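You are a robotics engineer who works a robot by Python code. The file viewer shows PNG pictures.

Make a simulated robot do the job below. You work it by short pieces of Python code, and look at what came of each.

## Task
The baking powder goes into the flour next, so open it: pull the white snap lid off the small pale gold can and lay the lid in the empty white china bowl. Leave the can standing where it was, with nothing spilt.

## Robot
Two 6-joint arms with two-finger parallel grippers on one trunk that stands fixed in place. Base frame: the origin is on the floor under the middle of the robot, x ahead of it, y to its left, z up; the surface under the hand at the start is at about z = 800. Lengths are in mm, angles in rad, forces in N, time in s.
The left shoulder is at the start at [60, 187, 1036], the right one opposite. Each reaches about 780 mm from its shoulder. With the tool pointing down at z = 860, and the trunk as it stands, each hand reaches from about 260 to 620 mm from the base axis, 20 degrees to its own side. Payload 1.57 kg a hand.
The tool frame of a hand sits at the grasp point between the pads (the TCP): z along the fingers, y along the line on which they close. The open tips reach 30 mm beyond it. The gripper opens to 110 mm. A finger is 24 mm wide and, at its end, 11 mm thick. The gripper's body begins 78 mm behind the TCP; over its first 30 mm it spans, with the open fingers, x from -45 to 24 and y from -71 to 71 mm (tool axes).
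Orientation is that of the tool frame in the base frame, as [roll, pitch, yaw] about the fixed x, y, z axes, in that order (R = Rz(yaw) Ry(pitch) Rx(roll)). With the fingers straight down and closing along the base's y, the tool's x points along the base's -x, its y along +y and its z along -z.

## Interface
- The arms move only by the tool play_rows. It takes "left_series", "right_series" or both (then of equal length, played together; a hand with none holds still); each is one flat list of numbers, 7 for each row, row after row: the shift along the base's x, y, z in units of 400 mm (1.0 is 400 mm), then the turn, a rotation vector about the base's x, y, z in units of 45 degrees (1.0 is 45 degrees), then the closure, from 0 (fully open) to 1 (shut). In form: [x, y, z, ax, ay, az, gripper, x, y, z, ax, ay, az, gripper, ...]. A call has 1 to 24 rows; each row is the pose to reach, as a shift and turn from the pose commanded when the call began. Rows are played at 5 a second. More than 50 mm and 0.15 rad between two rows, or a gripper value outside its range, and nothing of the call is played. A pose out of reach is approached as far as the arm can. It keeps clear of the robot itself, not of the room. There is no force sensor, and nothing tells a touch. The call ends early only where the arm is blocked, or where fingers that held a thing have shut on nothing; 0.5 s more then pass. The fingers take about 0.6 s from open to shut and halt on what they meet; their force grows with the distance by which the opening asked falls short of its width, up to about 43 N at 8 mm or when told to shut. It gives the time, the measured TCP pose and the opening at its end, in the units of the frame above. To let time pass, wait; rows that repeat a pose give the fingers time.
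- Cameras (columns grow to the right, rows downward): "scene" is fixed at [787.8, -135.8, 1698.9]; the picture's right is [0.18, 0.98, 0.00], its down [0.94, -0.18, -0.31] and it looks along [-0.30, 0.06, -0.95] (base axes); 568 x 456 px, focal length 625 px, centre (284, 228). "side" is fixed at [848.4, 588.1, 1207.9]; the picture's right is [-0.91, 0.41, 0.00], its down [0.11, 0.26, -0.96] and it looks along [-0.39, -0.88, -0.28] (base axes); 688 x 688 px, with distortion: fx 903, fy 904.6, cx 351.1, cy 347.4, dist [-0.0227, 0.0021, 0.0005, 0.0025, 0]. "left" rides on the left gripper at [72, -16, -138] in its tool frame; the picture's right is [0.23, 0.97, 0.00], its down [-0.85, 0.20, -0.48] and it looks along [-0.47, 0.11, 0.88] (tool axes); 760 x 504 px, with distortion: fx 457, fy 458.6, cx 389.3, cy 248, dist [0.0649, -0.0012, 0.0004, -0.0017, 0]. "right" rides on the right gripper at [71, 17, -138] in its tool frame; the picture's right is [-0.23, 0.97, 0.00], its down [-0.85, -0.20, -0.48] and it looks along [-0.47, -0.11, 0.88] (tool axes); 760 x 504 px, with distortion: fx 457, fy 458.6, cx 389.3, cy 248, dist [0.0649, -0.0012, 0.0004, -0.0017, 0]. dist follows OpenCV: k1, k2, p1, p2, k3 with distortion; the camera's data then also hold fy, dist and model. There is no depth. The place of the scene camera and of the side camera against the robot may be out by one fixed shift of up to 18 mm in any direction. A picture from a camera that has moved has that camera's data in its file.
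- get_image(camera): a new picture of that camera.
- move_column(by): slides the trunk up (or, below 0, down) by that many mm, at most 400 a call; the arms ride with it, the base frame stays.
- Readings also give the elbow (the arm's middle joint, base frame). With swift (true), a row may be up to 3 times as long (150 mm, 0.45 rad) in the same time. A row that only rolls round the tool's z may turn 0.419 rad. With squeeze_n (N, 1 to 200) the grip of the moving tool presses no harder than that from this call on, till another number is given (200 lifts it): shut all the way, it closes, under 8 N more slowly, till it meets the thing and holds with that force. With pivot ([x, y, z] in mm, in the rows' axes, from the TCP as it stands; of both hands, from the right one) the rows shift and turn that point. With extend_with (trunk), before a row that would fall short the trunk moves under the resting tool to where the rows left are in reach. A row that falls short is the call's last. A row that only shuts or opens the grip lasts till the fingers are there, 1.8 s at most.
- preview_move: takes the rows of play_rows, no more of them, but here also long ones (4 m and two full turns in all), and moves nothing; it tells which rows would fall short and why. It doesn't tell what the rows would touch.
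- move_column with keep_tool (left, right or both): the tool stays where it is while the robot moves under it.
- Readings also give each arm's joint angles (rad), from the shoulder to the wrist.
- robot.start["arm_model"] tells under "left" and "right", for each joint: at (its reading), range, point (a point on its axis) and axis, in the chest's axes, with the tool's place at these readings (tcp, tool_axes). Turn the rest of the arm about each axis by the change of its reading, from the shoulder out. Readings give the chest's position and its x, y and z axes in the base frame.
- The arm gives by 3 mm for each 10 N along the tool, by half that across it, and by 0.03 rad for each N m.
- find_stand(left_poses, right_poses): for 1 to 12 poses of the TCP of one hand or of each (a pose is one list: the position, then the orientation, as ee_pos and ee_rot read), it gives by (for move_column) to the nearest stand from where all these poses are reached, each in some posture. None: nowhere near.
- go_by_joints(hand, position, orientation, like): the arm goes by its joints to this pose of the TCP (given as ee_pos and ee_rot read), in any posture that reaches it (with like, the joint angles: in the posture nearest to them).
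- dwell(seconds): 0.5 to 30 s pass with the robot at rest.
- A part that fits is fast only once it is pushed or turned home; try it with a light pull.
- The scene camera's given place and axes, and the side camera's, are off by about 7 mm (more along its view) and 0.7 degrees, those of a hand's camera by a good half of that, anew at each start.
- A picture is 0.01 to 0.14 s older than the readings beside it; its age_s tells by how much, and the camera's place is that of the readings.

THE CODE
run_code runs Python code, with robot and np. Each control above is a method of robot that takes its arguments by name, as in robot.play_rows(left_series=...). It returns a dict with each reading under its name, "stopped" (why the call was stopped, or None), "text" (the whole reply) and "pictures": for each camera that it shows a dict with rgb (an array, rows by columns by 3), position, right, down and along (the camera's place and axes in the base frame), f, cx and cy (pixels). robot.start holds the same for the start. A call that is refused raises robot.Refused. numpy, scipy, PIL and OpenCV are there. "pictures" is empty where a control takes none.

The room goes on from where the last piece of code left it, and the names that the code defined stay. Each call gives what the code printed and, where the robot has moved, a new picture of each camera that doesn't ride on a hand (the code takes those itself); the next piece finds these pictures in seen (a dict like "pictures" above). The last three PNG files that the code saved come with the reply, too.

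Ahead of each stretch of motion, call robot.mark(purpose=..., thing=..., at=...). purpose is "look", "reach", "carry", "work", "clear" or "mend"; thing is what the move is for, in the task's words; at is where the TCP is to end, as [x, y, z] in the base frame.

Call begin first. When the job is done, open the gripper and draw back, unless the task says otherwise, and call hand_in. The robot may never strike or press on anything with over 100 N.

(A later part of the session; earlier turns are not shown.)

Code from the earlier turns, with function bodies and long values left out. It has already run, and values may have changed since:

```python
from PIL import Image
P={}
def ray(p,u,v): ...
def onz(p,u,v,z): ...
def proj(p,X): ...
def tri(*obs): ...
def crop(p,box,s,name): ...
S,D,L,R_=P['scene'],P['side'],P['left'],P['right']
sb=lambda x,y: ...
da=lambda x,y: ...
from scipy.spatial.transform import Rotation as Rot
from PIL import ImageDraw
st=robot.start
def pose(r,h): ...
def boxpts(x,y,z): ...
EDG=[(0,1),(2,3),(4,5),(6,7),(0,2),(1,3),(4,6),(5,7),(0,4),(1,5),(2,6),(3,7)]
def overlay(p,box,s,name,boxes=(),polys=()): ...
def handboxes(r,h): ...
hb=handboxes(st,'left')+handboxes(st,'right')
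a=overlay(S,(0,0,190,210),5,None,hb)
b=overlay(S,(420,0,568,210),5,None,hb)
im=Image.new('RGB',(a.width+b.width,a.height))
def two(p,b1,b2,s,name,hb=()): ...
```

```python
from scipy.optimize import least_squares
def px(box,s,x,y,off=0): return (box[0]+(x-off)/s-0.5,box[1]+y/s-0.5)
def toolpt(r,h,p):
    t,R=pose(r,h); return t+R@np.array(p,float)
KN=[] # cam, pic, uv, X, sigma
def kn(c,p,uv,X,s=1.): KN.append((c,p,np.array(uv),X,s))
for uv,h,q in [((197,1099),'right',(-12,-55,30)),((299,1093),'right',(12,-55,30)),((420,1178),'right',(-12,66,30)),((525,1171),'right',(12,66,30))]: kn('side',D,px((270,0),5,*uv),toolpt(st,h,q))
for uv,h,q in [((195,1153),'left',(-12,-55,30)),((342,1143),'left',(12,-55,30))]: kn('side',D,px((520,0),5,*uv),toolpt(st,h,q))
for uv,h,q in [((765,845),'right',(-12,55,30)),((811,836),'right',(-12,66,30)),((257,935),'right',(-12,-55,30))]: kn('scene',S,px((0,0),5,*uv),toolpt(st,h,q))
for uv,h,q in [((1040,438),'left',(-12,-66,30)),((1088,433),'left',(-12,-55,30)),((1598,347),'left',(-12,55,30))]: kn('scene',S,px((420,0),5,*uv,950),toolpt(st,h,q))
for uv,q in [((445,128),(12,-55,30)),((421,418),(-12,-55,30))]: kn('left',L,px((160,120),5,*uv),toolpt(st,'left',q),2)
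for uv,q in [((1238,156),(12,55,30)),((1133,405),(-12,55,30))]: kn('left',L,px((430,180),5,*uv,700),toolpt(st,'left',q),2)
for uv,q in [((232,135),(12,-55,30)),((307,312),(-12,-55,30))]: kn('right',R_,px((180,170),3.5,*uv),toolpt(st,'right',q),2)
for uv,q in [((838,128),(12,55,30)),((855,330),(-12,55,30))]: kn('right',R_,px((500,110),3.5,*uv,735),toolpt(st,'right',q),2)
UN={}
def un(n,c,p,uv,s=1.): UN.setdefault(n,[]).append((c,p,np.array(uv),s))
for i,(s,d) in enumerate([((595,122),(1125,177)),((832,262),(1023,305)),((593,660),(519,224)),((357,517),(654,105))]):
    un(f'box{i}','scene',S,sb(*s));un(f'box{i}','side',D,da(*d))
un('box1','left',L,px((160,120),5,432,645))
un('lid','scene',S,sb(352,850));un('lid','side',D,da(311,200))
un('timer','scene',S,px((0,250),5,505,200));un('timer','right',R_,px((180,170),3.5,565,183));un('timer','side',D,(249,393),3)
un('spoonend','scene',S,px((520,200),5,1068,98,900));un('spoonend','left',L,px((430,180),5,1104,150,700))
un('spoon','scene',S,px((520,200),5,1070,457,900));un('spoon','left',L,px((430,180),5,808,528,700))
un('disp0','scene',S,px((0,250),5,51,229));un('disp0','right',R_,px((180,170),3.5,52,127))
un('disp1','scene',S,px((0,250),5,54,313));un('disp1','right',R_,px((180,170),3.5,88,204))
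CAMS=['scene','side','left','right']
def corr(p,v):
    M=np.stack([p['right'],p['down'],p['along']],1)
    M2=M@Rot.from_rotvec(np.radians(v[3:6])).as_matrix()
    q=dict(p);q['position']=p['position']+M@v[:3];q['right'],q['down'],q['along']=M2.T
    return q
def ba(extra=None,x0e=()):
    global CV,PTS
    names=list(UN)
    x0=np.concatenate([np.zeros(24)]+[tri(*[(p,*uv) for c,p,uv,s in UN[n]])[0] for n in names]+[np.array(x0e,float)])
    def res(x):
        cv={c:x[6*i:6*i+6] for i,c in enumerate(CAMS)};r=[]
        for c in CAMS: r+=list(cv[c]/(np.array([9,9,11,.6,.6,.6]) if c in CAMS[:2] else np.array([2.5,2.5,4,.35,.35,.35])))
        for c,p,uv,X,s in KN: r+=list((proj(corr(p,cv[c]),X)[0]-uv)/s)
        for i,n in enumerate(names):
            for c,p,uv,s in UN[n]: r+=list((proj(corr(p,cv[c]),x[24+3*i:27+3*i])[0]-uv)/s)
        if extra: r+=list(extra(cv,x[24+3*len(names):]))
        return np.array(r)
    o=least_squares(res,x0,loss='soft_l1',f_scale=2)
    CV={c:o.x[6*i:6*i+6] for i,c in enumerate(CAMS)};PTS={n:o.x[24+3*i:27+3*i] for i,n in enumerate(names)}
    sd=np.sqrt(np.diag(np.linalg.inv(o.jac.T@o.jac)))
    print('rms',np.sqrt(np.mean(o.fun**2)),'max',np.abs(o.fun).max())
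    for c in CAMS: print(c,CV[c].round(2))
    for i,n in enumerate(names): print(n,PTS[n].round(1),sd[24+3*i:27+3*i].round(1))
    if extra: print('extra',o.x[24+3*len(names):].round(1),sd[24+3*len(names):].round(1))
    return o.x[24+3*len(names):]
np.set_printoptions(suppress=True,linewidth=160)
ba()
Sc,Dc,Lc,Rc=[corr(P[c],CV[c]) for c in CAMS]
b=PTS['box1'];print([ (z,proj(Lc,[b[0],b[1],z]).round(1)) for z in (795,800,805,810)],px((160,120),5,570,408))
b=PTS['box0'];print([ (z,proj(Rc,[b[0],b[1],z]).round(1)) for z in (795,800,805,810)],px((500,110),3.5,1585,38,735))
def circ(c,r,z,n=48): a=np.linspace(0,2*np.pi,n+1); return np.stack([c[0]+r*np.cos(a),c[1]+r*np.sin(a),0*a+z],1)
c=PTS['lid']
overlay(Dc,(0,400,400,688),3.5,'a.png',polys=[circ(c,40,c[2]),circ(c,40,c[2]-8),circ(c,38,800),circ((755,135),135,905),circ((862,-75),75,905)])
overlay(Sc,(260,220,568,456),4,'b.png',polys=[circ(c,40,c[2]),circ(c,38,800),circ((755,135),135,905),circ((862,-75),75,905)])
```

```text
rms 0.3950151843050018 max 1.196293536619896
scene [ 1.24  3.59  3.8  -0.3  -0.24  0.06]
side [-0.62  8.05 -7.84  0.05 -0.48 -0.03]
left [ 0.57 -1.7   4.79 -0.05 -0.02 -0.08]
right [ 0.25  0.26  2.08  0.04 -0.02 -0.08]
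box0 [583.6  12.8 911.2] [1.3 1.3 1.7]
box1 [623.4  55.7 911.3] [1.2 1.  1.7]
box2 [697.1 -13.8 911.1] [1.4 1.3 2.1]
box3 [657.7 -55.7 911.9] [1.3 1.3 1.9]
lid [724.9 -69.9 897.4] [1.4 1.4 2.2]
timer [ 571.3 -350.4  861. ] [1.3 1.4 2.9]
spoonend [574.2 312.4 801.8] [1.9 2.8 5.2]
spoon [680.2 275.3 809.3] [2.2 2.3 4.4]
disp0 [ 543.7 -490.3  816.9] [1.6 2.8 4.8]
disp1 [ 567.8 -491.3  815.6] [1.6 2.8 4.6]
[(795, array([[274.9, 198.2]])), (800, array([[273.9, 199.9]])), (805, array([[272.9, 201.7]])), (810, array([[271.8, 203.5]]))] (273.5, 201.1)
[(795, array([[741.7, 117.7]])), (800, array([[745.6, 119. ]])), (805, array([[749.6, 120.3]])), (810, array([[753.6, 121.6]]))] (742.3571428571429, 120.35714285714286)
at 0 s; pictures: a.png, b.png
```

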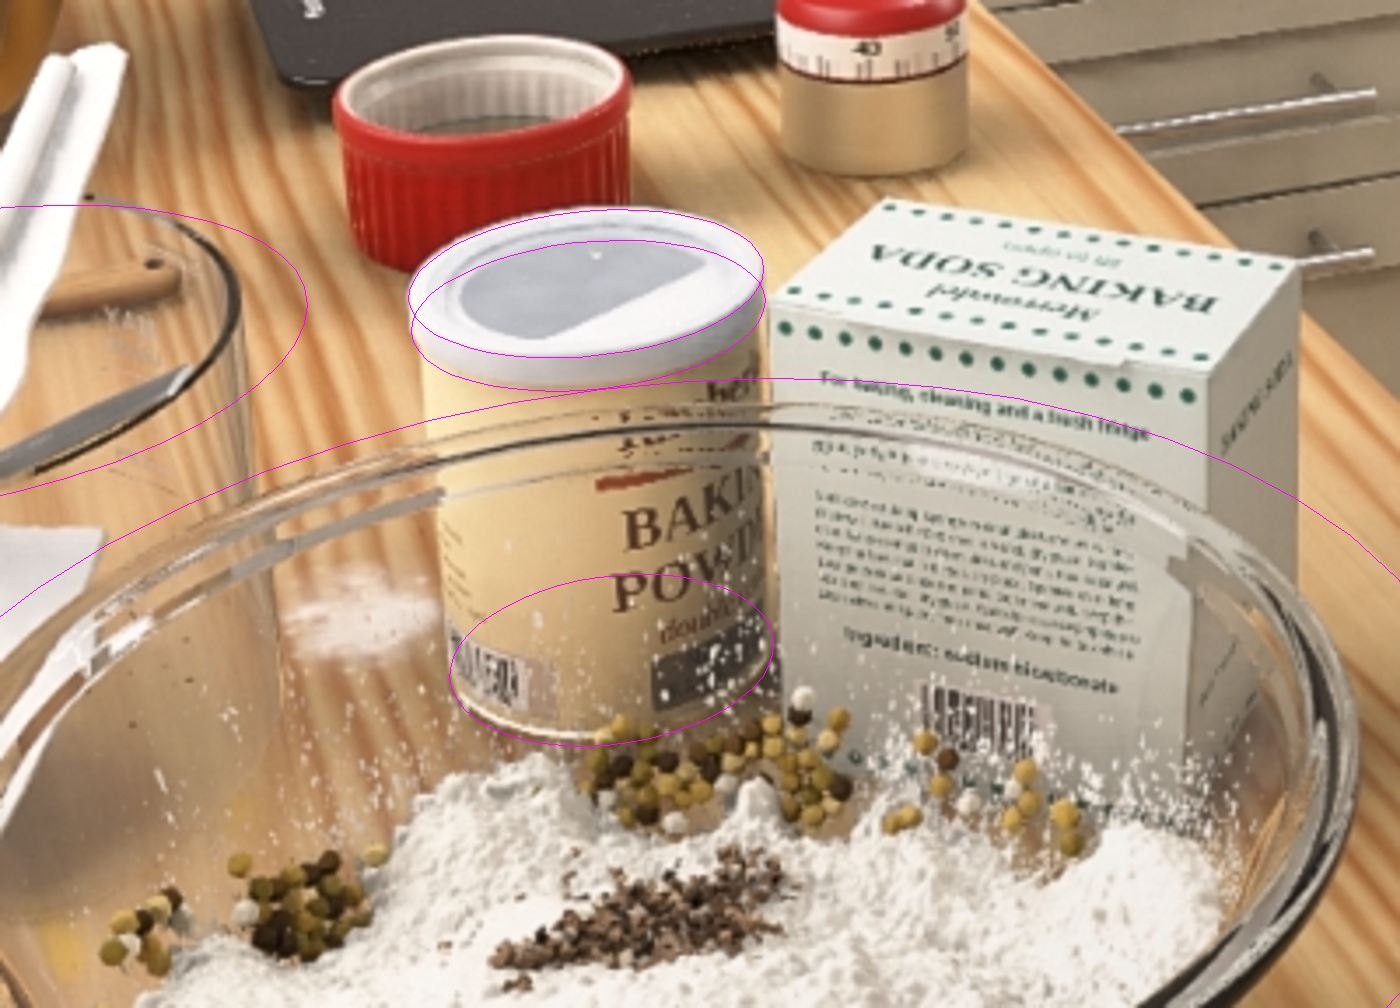

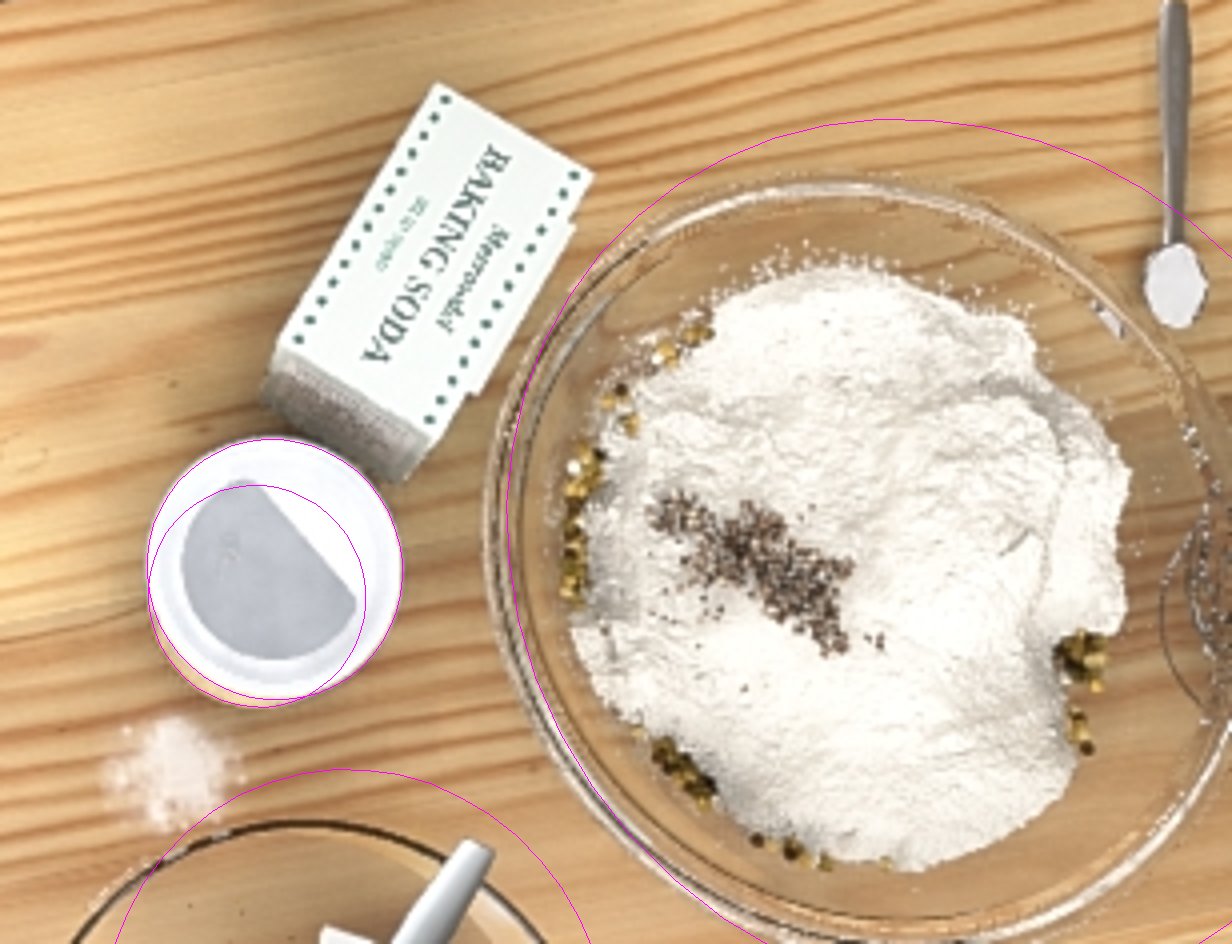

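```python
def circres(p,uvs,c,r,z):
    q=proj(p,circ(c,r,z,360));out=[]
    cen=q.mean(0)
    for uv in uvs:
        uv=np.array(uv);i=min(np.argmin(((q-uv)**2).sum(1)),359);t=q[i+1]-q[(i-1)%360];n=np.array([t[1],-t[0]]);n/=np.linalg.norm(n)
        if n@(q[i]-cen)<0:n=-n
        out.append(n@(uv-q[i]))
    return out
def fitcirc(obs,x0):
    o=least_squares(lambda x:np.concatenate([circres(p,u,x[:2],x[2],x[3]) for p,u in obs]),x0,diff_step=1e-4)
    return o.x.round(1),np.abs(o.fun).max().round(1)
A=lambda l:[px((0,400),3.5,*q) for q in l];B=lambda l:[px((260,220),4,*q) for q in l]
print('flour',fitcirc([(Dc,A([(0,672),(300,475),(770,402),(1200,510),(1360,750)])),(Sc,B([(483,540),(830,175),(600,265),(1150,320),(600,825)]))],[760,125,125,900]))
print('jug',fitcirc([(Dc,A([(90,195),(200,237),(243,305),(190,385),(40,472)])),(Sc,B([(72,942),(160,860),(310,820),(440,855),(548,942)]))],[875,-75,75,905]))
print('handle',tri((Dc,*A([(182,375)])[0]),(Sc,*B([(478,845)])[0])))
print('ramekin',fitcirc([(Dc,A([(334,100),(490,35),(633,85),(480,138)])),(Sc,[px((0,250),5,*q) for q in [(457,700),(630,508),(795,670),(620,863)]])],[700,-335,48,845]))
AM=st['arm_model']
CH=np.array(st['chest position']);CA=np.array(st['chest axes']).T
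def fk(h,q,dz=0,full=False):
    m=AM[h];Rm=np.eye(3);t=np.zeros(3);pts=[]
    for i in range(7):
        a=np.array(m['axis'][i]);p=np.array(m['point'][i]);pts.append(Rm@p+t)
        if i==2:continue
        Ri=Rot.from_rotvec(a/np.linalg.norm(a)*(q[i]-m['at'][i])).as_matrix()
        t=t+Rm@(p-Ri@p);Rm=Rm@Ri
    o=CH+[0,0,dz]
    X=o+CA@(Rm@np.array(m['tcp'])+t);T=CA@Rm@np.array(m['tool_axes']).T
    return (X,T,o+np.array(pts)@CA.T) if full else (X,T)
for h in ('left','right'):print(fk(h,st[h+'_joint angles']))
IDX=[0,1,3,4,5,6]
def ik(h,X,T,q0,dz=0):
    rg=np.array(AM[h]['range'])[IDX]
    def f(x):
        q=np.zeros(7);q[IDX]=x;a,b=fk(h,q,dz);return np.r_[a-X,200*Rot.from_matrix(b@T.T).as_rotvec()]
    o=least_squares(f,np.clip(np.array(q0,float)[IDX],rg[:,0]+1e-3,rg[:,1]-1e-3),bounds=(rg[:,0],rg[:,1]),max_nfev=60)
    q=np.zeros(7);q[IDX]=o.x;return q,np.linalg.norm(o.fun)
def ori(az,dn,roll=0):
    # tool z at azimuth az, dn degrees below horizontal; roll 0: camera underneath
    a,d=np.radians([az,dn]);z=np.array([np.cos(a)*np.cos(d),np.sin(a)*np.cos(d),-np.sin(d)]);y=np.array([-np.sin(a),np.cos(a),0])
    return np.stack([np.cross(y,z),y,z],1)@Rot.from_euler('z',roll,degrees=True).as_matrix()
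def allik(h,X,T,dz=0):
    out=[]
    for q4 in(-2,0,2):
        for q5 in(-.5,.8):
            for q6 in(-2,2):
                q,e=ik(h,X,T,[0,1.2,0,.7,q4,q5,q6],dz)
                if e<.5 and not any(np.abs(q-o).max()<.05 for o in out):out.append(q)
    return [q.round(2) for q in out]
C=PTS['lid'].copy()
for az,dn,ro in [(47,15,0),(47,25,0),(47,30,0),(47,15,180),(47,5,180),(55,15,180),(55,22,0)]:
    T=ori(az,dn,ro);print('R',az,dn,ro,allik('right',np.r_[C[:2],850]-15*T[:,2],T))
for az,dn,ro in [(-21,35,0),(-21,40,0),(-35,35,0),(-43,35,0),(-35,35,180),(-43,30,180),(-43,20,180),(-10,30,180)]:
    T=ori(az,dn,ro);print('L',az,dn,ro,allik('left',np.r_[C[:2],897]-18*T[:,2],T))
```

```text
flour (array([754.4, 115.3, 122.1, 896.9]), np.float64(2.0))
jug (array([888.5, -92.8,  89.3, 901.4]), np.float64(1.1))
handle (array([817.1, -28.2, 910.6]), [np.float64(0.5), np.float64(0.5)])
ramekin (array([ 701.9, -335.5,   45.3,  846.8]), np.float64(0.8))
(array([ 470.74560517,  151.64458194, 1136.46081549]), array([[-1.00000645,  0.00087224,  0.00247319],
       [ 0.00087418,  0.99999892, -0.00197763],
       [-0.00247447, -0.00197669, -1.00000604]]))
(array([ 482.29916879, -285.83588539, 1085.85719322]), array([[-1.00000421,  0.00021214, -0.00041888],
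       [ 0.00021375,  1.00000013,  0.00008922],
       [ 0.0004189 ,  0.00008913, -1.00000439]]))
R 47 15 0 [array([ 0.13,  1.39,  0.  ,  0.89, -1.36, -0.93,  0.88]), array([ 0.13,  1.39,  0.  ,  0.89,  1.78,  0.93, -2.26])]
R 47 25 0 [array([ 0.11,  1.31,  0.  ,  0.88, -1.61, -0.81,  1.12]), array([ 0.11,  1.31,  0.  ,  0.88,  1.53,  0.81, -2.02])]
R 47 30 0 [array([ 0.09,  1.29,  0.  ,  0.83, -1.78, -0.77,  1.29]), array([ 0.09,  1.29,  0.  ,  0.83,  1.36,  0.77, -1.85])]
R 47 15 180 [array([ 0.13,  1.39,  0.  ,  0.89, -1.36, -0.93, -2.26]), array([0.13, 1.39, 0.  , 0.89, 1.78, 0.93, 0.88])]
R 47 5 180 [array([0.14, 1.52, 0.  , 0.79, 1.94, 1.07, 0.76])]
R 55 15 180 []
R 55 22 0 [array([ 0.15,  1.62,  0.  ,  0.25,  1.29,  1.04, -1.7 ])]
L -21 35 0 [array([-0.37,  1.06,  0.  ,  1.04, -0.04,  0.08,  0.04])]
L -21 40 0 [array([-0.37,  1.1 ,  0.  ,  0.88, -0.01,  0.29,  0.01])]
L -35 35 0 [array([-0.27,  1.11,  0.  ,  0.95, -2.07, -0.32,  1.89]), array([-0.27,  1.11,  0.  ,  0.95,  1.07,  0.32, -1.25])]
L -43 35 0 [array([-0.22,  1.18,  0.  ,  0.79, -2.12, -0.51,  1.85]), array([-0.22,  1.18,  0.  ,  0.79,  1.02,  0.51, -1.29])]
L -35 35 180 [array([-0.27,  1.11,  0.  ,  0.95, -2.07, -0.32, -1.25]), array([-0.27,  1.11,  0.  ,  0.95,  1.07,  0.32,  1.89])]
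L -43 30 180 [array([-0.2 ,  1.16,  0.  ,  0.92, -1.74, -0.47, -1.67]), array([-0.2 ,  1.16,  0.  ,  0.92,  1.4 ,  0.47,  1.47])]
L -43 20 180 [array([-0.18,  1.17,  0.  ,  1.06, -1.16, -0.58, -2.27]), array([-0.18,  1.17,  0.  ,  1.06,  1.98,  0.58,  0.87])]
L -10 30 180 [array([-0.46,  1.08,  0.  ,  1.09, -1.8 ,  0.25, -1.19]), array([-0.46,  1.08,  0.  ,  1.09,  1.34, -0.25,  1.95])]
at 0 s; pictures: none, as the robot has not moved
```

```python
from scipy.spatial.transform import Slerp
from scipy.interpolate import PchipInterpolator
CMD={h:[pose(st,h)[0],pose(st,h)[1],110.] for h in('left','right')}
def path(h,wps,n,ease=True):
    W=[CMD[h]]+[[np.array(w[0],float),w[1],w[2]] for w in wps]
    d=[max(np.linalg.norm(b[0]-a[0])/50,Rot.from_matrix(b[1]@a[1].T).magnitude()/.15,1e-3) for a,b in zip(W,W[1:])]
    s=np.r_[0,np.cumsum(d)];s/=s[-1]
    if ease and n>3:
        w=np.ones(n);w[0]=w[-1]=.4;w[1]=w[-2]=.8;u=np.cumsum(w)/w.sum()
    else:u=np.arange(1,n+1)/n
    u=np.clip(u,0,1)
    X=PchipInterpolator(s,np.array([w[0] for w in W]))(u);T=Slerp(s,Rot.from_matrix([w[1] for w in W]))(u).as_matrix();G=np.interp(u,s,[w[2] for w in W])
    return [[x,t,g] for x,t,g in zip(X,T,G)]
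def series(h,pp):
    o=[]
    for x,t,g in pp:o+=list((x-CMD[h][0])/400)+list(Rot.from_matrix(t@CMD[h][1].T).as_rotvec()/(np.pi/4))+[float(np.clip(1-g/110,0,1))]
    return [float(v) for v in o]
def preview(**pp): print(robot.preview_move(**{h+'_series':series(h,p) for h,p in pp.items()})['text'])
def play(left=None,right=None,**kw):
    global last
    pp={h:p for h,p in(('left',left),('right',right)) if p is not None}
    last=robot.play_rows(**{h+'_series':series(h,p) for h,p in pp.items()},**kw)
    print(last['text'])
    for h,p in pp.items():
        CMD[h]=list(p[-1]);t,R=pose(last,h);print(h,'err',(t-CMD[h][0]).round(1),np.degrees(Rot.from_matrix(R@CMD[h][1].T).as_rotvec()).round(2))
    return last
def camat(h,X,T):
    t,R=pose(st,h);p=P[h];q=dict(p);q['position']=X+T@R.T@(p['position']-t)
    for k in('right','down','along'):q[k]=T@R.T@p[k]
    return q
def shot(c):
    r=robot.get_image(camera=c);return r['pictures'][c]
for az,dn in[(30,45),(35,42),(40,42),(45,45),(55,50)]:
    T=ori(az,dn);X=np.array([480,150,1260])+243*T[:,2];q=proj(camat('left',X,T),circ((640,680),75,850))
    print(az,dn,X.round(),q.min(0).round(),q.max(0).round(),proj(camat('left',X,T),[(600,500,800),(750,400,850),(550,750,800)]).round().tolist())
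T=ori(40,45);X=np.array([480,150,1260])+243*T[:,2]
pl=path('left',[(X,T,110)],10);preview(left=pl)
```

```text
30 45 [ 629.  236. 1088.] [663. 116.] [864. 192.] [[738.0, -11.0], [489.0, 65.0], [896.0, 115.0]]
35 42 [ 628.  254. 1097.] [627.  95.] [812. 169.] [[712.0, -40.0], [464.0, 26.0], [842.0, 99.0]]
40 42 [ 618.  266. 1097.] [580. 103.] [743. 171.] [[661.0, -29.0], [427.0, 19.0], [769.0, 111.0]]
45 45 [ 602.  272. 1088.] [527. 137.] [669. 198.] [[596.0, 18.0], [383.0, 46.0], [691.0, 148.0]]
55 50 [ 570.  278. 1074.] [438. 183.] [557. 237.] [[498.0, 79.0], [304.0, 78.0], [575.0, 199.0]]
every row is in reach
at 0 s; pictures: scene, side
```

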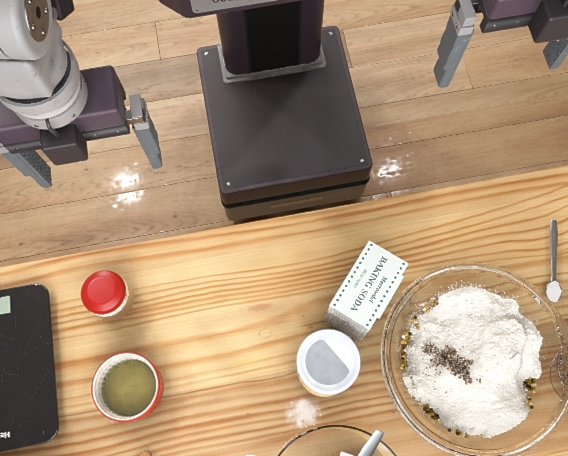

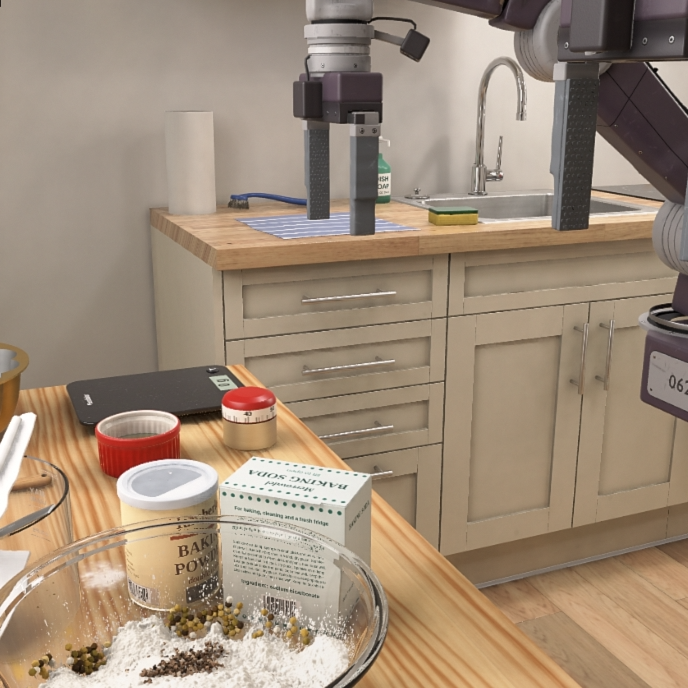

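```python
T=ori(45,50);X=np.array([480,150,1295])+243*T[:,2]
q=proj(camat('left',X,T),circ((640,680),75,850));print(X,q.min(0),q.max(0))
robot.mark(purpose='look',thing='empty white china bowl',at=[float(v) for v in X])
play(left=path('left',[(X,T,110)],9))
L1=shot('left');rL1=last;crop(L1,(0,0,760,504),2,'a.png')
```

```text
[ 590.44823307  260.44823307 1108.85120032] [513.76812603 155.94871164] [644.93789308 217.29751264]
clock: 3.0
left_ee_pos: [588.9, 259.2, 1109.3]
left_ee_rot: [-3.139, 0.698, -2.356]
left_finger_gap: 109.7
left_joint angles: [-0.087, 0.497, 0.0, 1.105, -0.579, 1.115, 1.019]
left_elbow: [226.8, 172.3, 1270.5]
right_ee_pos: [485.2, -286.9, 1085.7]
right_ee_rot: [-3.141, -0.002, -3.141]
right_finger_gap: 110.1
right_joint angles: [0.229, 0.63, 0.0, 0.742, 0.0, 1.77, -0.229]
right_elbow: [248.8, -232.9, 1249.1]
left joints allow a turn about the tool's z of: [4.014, -1.92]
trunk travel left (down, up): [-564.0, 426.0]
chest position: [1.1, -0.1, 1035.2]
chest axes: [[1.0, 0.0, -0.0017], [0.0, 1.0, 0.0003], [0.0017, -0.0003, 1.0]]
left err [-1.5 -1.2  0.4] [-0.09 -0.08 -0.08]
at 3 s; pictures: scene, side, a.png
```

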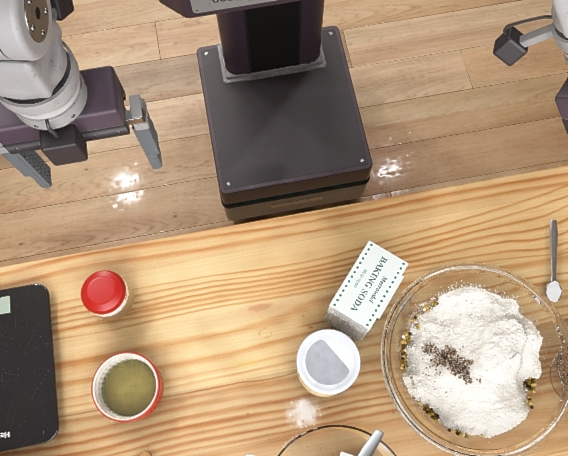

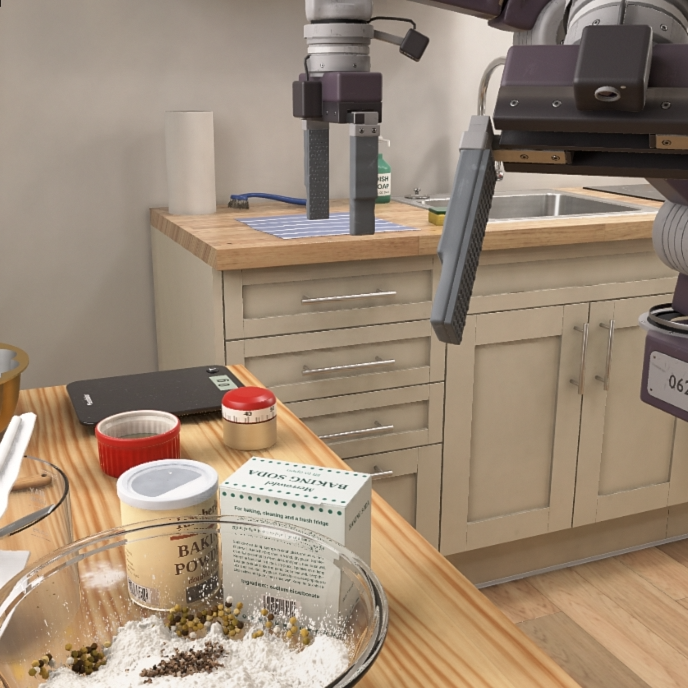

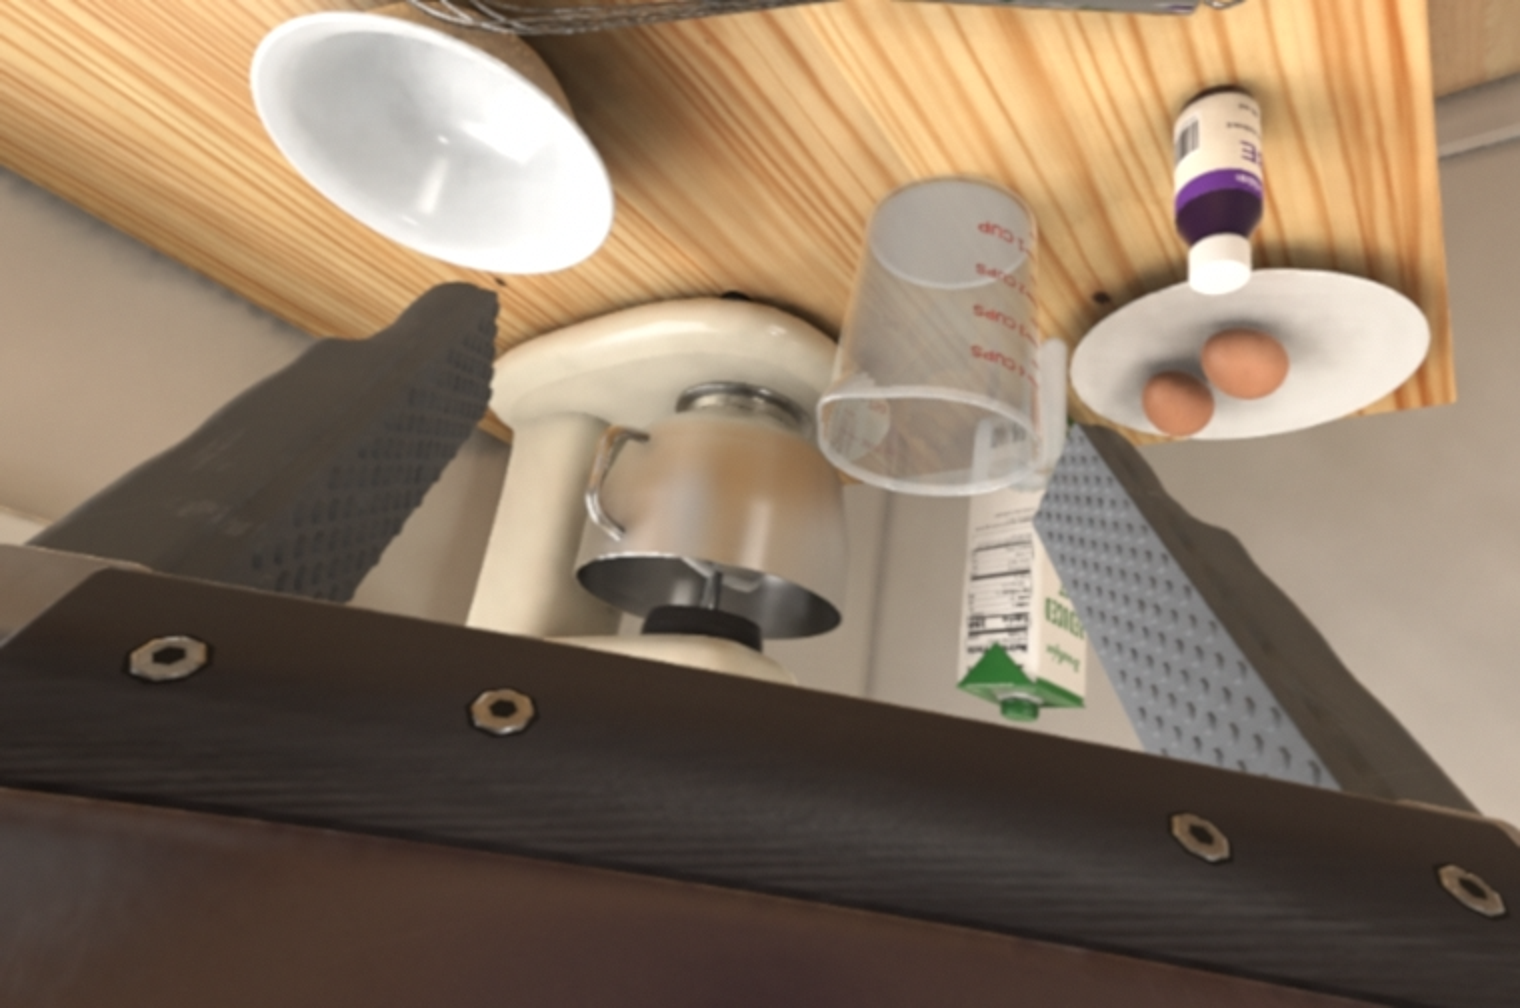

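```python
L1c=corr(L1,CV['left'])
rim1=[px((0,0),2,*q) for q in [(251,75),(275,28),(338,12),(440,32),(530,84),(590,150),(613,213),(590,256),(525,274),(430,255),(340,207),(275,140)]]
for z in (850,860,870,880,890,900):
    q=np.array([onz(L1c,*u,z) for u in rim1]);o=least_squares(lambda x:np.linalg.norm(q[:,:2]-x[:2],axis=1)-x[2],[850,350,70]);print(z,o.x.round(1),np.abs(o.fun).max().round(1),np.linalg.norm(o.x[:2]-[60,187]))
print('jug base',onz(L1c,476,116,802),'mixer',onz(L1c,367,147,802),onz(L1c,247,195,830))
print('whisk',onz(L1c,205,0,830),onz(L1c,270,16,830))
crop(L1,(100,0,340,160),6,'a.png')
```

```text
850 [910.2 340.9  89.9] 2.0 864.061489603718
860 [897.3 334.9  87. ] 1.9 850.2515533106916
870 [884.3 328.8  84.2] 1.8 836.4575915312602
880 [871.4 322.8  81.3] 1.8 822.6804082252407
890 [858.4 316.8  78.5] 1.7 808.9208603431939
900 [845.5 310.7  75.6] 1.7 795.1798632262698
jug base [717.74974914 548.60505863 802.        ] mixer [882.41744329 546.57199172 802.        ] [1135.49809105  547.39784235  830.        ]
whisk [855.72190684 278.83328325 830.        ] [813.34209327 317.71808795 830.        ]
at 3 s; pictures: a.png
```

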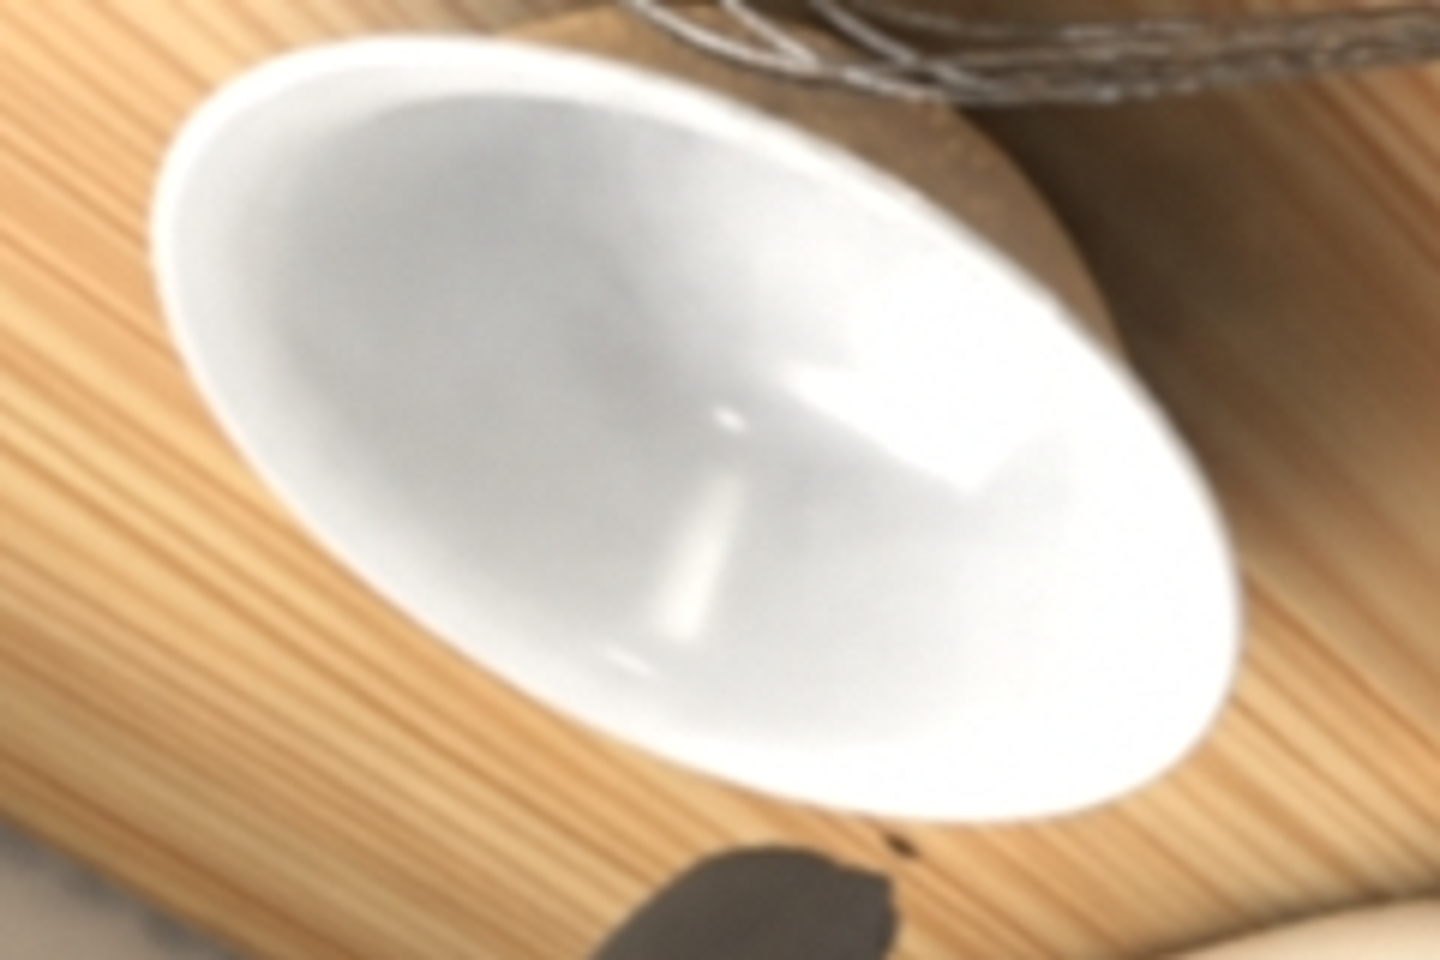

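```python
def cambox(h):
    t,R=pose(st,h);p=corr(P[h],CV[h]);M=R.T@np.stack([p['right'],p['down'],p['along']],1);o=R.T@(p['position']-t)
    return o+boxpts((-14,14),(-14,14),(-42,-10))@M.T
def hand(h,X,T,g):
    g=g/2
    Bs={'tip+':boxpts((-12,12),(g,g+11),(0,30)),'tip-':boxpts((-12,12),(-g-11,-g),(0,30)),'fin+':boxpts((-13,13),(g,g+16),(-85,0)),'fin-':boxpts((-13,13),(-g-16,-g),(-85,0)),
        'palm':boxpts((-24,24),(-56,56),(-132,-78)),'blk':boxpts((-45,-20),(-18,18),(-122,-82)),'wrist':boxpts((-36,36),(-36,36),(-280,-132)),'cam':cambox(h)}
    return {k:X+B@T.T for k,B in Bs.items()}
S1=corr(seen['scene'],CV['scene']);D1=corr(seen['side'],CV['side']);S1raw,D1raw=seen['scene'],seen['side']
hb=list(hand('left',*pose(last,'left'),110).values())+list(hand('right',*pose(last,'right'),110).values())
overlay(D1,(270,0,520,360),4,'a.png',hb);overlay(S1,(470,0,568,120),8,'b.png',hb)
sh=np.array([59.6,187.5]);az=9.7
for d in (10,15,20,25):
    for rr in (525,530,535,540):
        T=ori(az,d);w=np.r_[sh+rr*np.array([np.cos(np.radians(az)),np.sin(np.radians(az))]),0];X=w+243*T[:,2];X[2]=890
        r=robot.find_stand(left_poses=[[float(v) for v in np.r_[X,Rot.from_matrix(T).as_euler('xyz')]]])
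        print(d,rr,X.round(),r['text'].replace('\n',' ')[:150])
```

```text
10 525 [813. 316. 890.] by: None
10 530 [818. 317. 890.] by: None
10 535 [823. 318. 890.] by: None
10 540 [828. 319. 890.] by: None
15 525 [808. 316. 890.] by: None
15 530 [813. 316. 890.] by: None
15 535 [818. 317. 890.] by: None
15 540 [823. 318. 890.] by: None
20 525 [802. 314. 890.] by: None
20 530 [807. 315. 890.] by: None
20 535 [812. 316. 890.] by: None
20 540 [817. 317. 890.] by: None
25 525 [794. 313. 890.] by: None
25 530 [799. 314. 890.] by: None
25 535 [804. 315. 890.] by: None
25 540 [809. 316. 890.] by: None
at 3 s; pictures: scene, side, a.png, b.png
```

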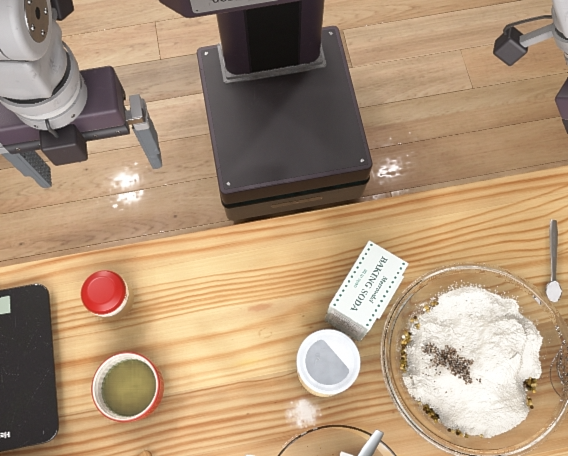

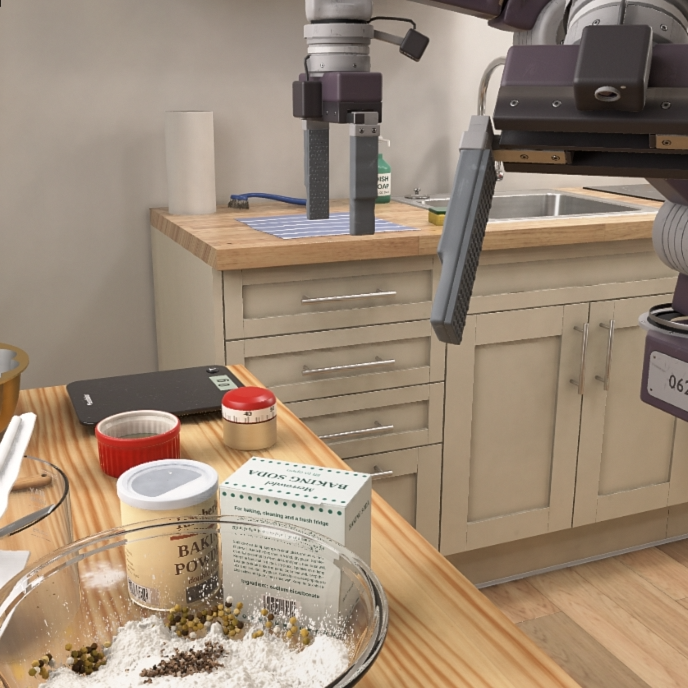

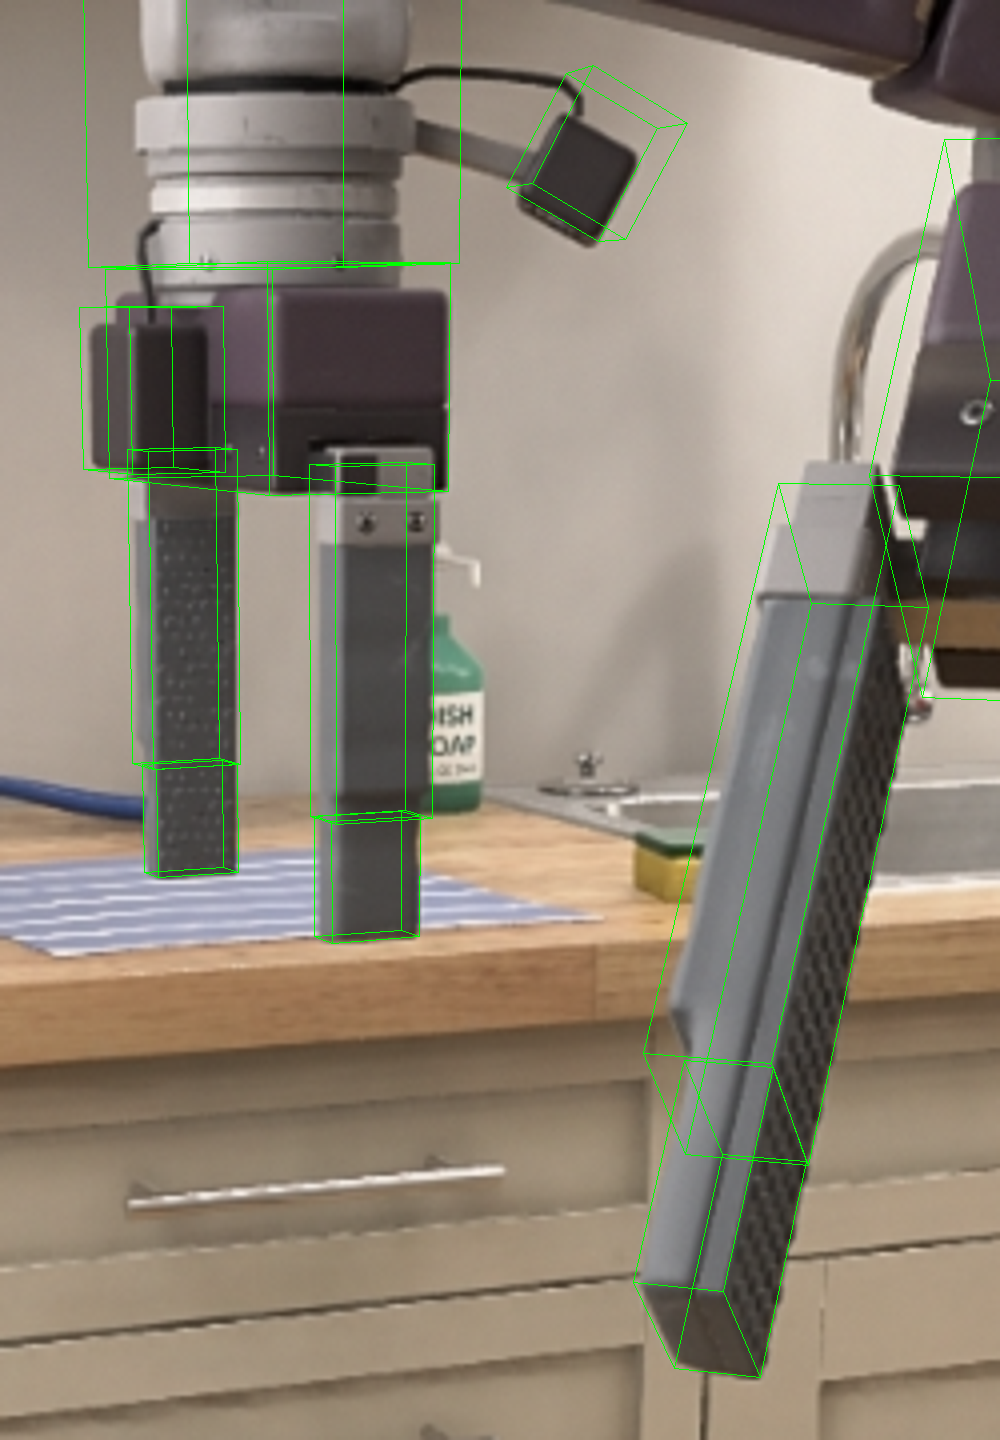

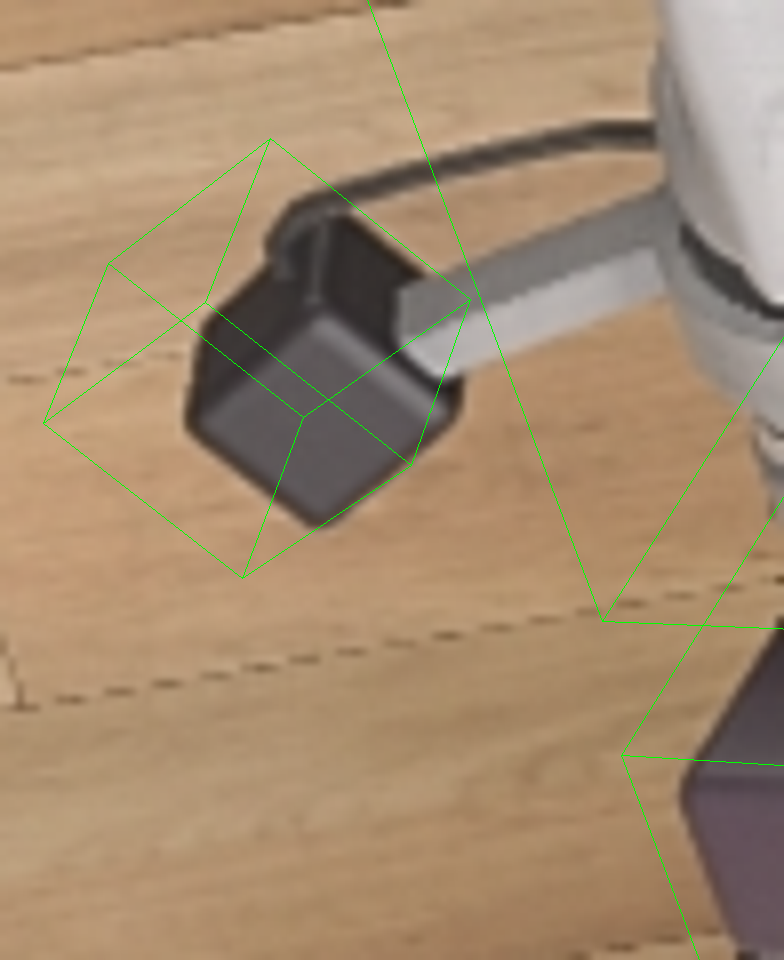

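```python
def cambox(h):
    t,R=pose(st,h);p=P[h];M=R.T@np.stack([p['right'],p['down'],p['along']],1);o=R.T@(p['position']-t)
    return o+boxpts((-13,13),(-13,13),(-29,0))@M.T
def far(d,rr,z,az=9.7):
    T=ori(az,d);w=np.r_[sh+rr*np.array([np.cos(np.radians(az)),np.sin(np.radians(az))]),0];X=w+243*T[:,2];X[2]=z;return X,T
for d in (10,20,30):
    for rr in (490,500,510,520):
        X,T=far(d,rr,890)
        r=robot.find_stand(left_poses=[[float(v) for v in np.r_[X,Rot.from_matrix(T).as_euler('xyz')]]])
        print(d,rr,X.round(),r['text'].replace('\n',' ')[:150])
for d,z in ((15,972),(15,890),(25,890)):
    for rr in (520,530,535,540,545):
        X,T=far(d,rr,z);print(d,rr,X.round(),end=' ');preview(left=[[X,T,110]])
```

```text
10 490 [778. 310. 890.] by: -100.0
10 500 [788. 312. 890.] by: -100.0
10 510 [798. 314. 890.] by: -100.0
10 520 [808. 315. 890.] by: None
20 490 [768. 309. 890.] by: 0.0
20 500 [778. 310. 890.] by: 0.0
20 510 [787. 312. 890.] by: 0.0
20 520 [797. 314. 890.] by: None
30 490 [750. 306. 890.] by: 0.0
30 500 [760. 307. 890.] by: 0.0
30 510 [770. 309. 890.] by: 0.0
30 520 [780. 311. 890.] by: None
15 520 [804. 315. 972.] left hand would fall short: row 1 (row 1: joint 4 at its end (1 is at the shoulder); short by 10.0 mm and 0.052 rad; another posture of the arm reaches the last pose; with extend_with the robot looks for a place from which the rows are in reach)
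15 530 [813. 316. 972.] left hand would fall short: row 1 (row 1: joint 4 at its end (1 is at the shoulder); short by 7.0 mm and 0.035 rad; another posture of the arm reaches the last pose; with extend_with the robot looks for a place from which the rows are in reach)
15 535 [818. 317. 972.] every row is in reach
15 540 [823. 318. 972.] every row is in reach
15 545 [828. 319. 972.] left hand would fall short: row 1 (row 1: the arm is stretched; short by 10.0 mm and 0.035 rad; another posture of the arm reaches the last pose; with extend_with the robot looks for a place from which the rows are in reach)
15 520 [804. 315. 890.] left hand would fall short: row 1 (row 1: joint 4 at its end (1 is at the shoulder); short by 29.0 mm and 0.087 rad; another posture of the arm reaches the last pose; with extend_with the robot looks for a place from which the rows are in reach)
15 530 [813. 316. 890.] left hand would fall short: row 1 (row 1: joint 4 at its end (1 is at the shoulder); short by 22.0 mm and 0.07 rad; another posture of the arm reaches the last pose; with extend_with the robot looks for a place from which the rows are in reach)
15 535 [818. 317. 890.] left hand would fall short: row 1 (row 1: joint 4 at its end (1 is at the shoulder); short by 11.0 mm and 0.052 rad; another posture of the arm reaches the last pose; with extend_with the robot looks for a place from which the rows are in reach)
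15 540 [823. 318. 890.] left hand would fall short: row 1 (row 1: joint 4 at its end (1 is at the shoulder); short by 4.0 mm and 0.0 rad; the last pose is in reach with the trunk moved by -50.0 mm; with extend_with the robot looks for a place from which the rows are in reach)
15 545 [828. 319. 890.] left hand would fall short: row 1 (row 1: the arm is stretched; short by 11.0 mm and 0.035 rad; no clear posture reaches the last pose from here; with extend_with the robot looks for a place from which the rows are in reach)
25 520 [789. 312. 890.] left hand would fall short: row 1 (row 1: joint 4 at its end (1 is at the shoulder); short by 4.0 mm and 0.017 rad; another posture of the arm reaches the last pose; with extend_with the robot looks for a place from which the rows are in reach)
25 530 [799. 314. 890.] every row is in reach
25 535 [804. 315. 890.] left hand would fall short: row 1 (row 1: the arm is stretched; short by 10.0 mm and 0.017 rad; another posture of the arm reaches the last pose; with extend_with the robot looks for a place from which the rows are in reach)
25 540 [809. 316. 890.] left hand would fall short: row 1 (row 1: the arm is stretched; short by 18.0 mm and 0.035 rad; another posture of the arm reaches the last pose; with extend_with the robot looks for a place from which the rows are in reach)
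25 545 [814. 316. 890.] left hand would fall short: row 1 (row 1: the arm is stretched; short by 5.0 mm and 0.017 rad; the last pose is in reach with the trunk moved by -50.0 mm; with extend_with the robot looks for a place from which the rows are in reach)
at 3 s; pictures: scene, side
```

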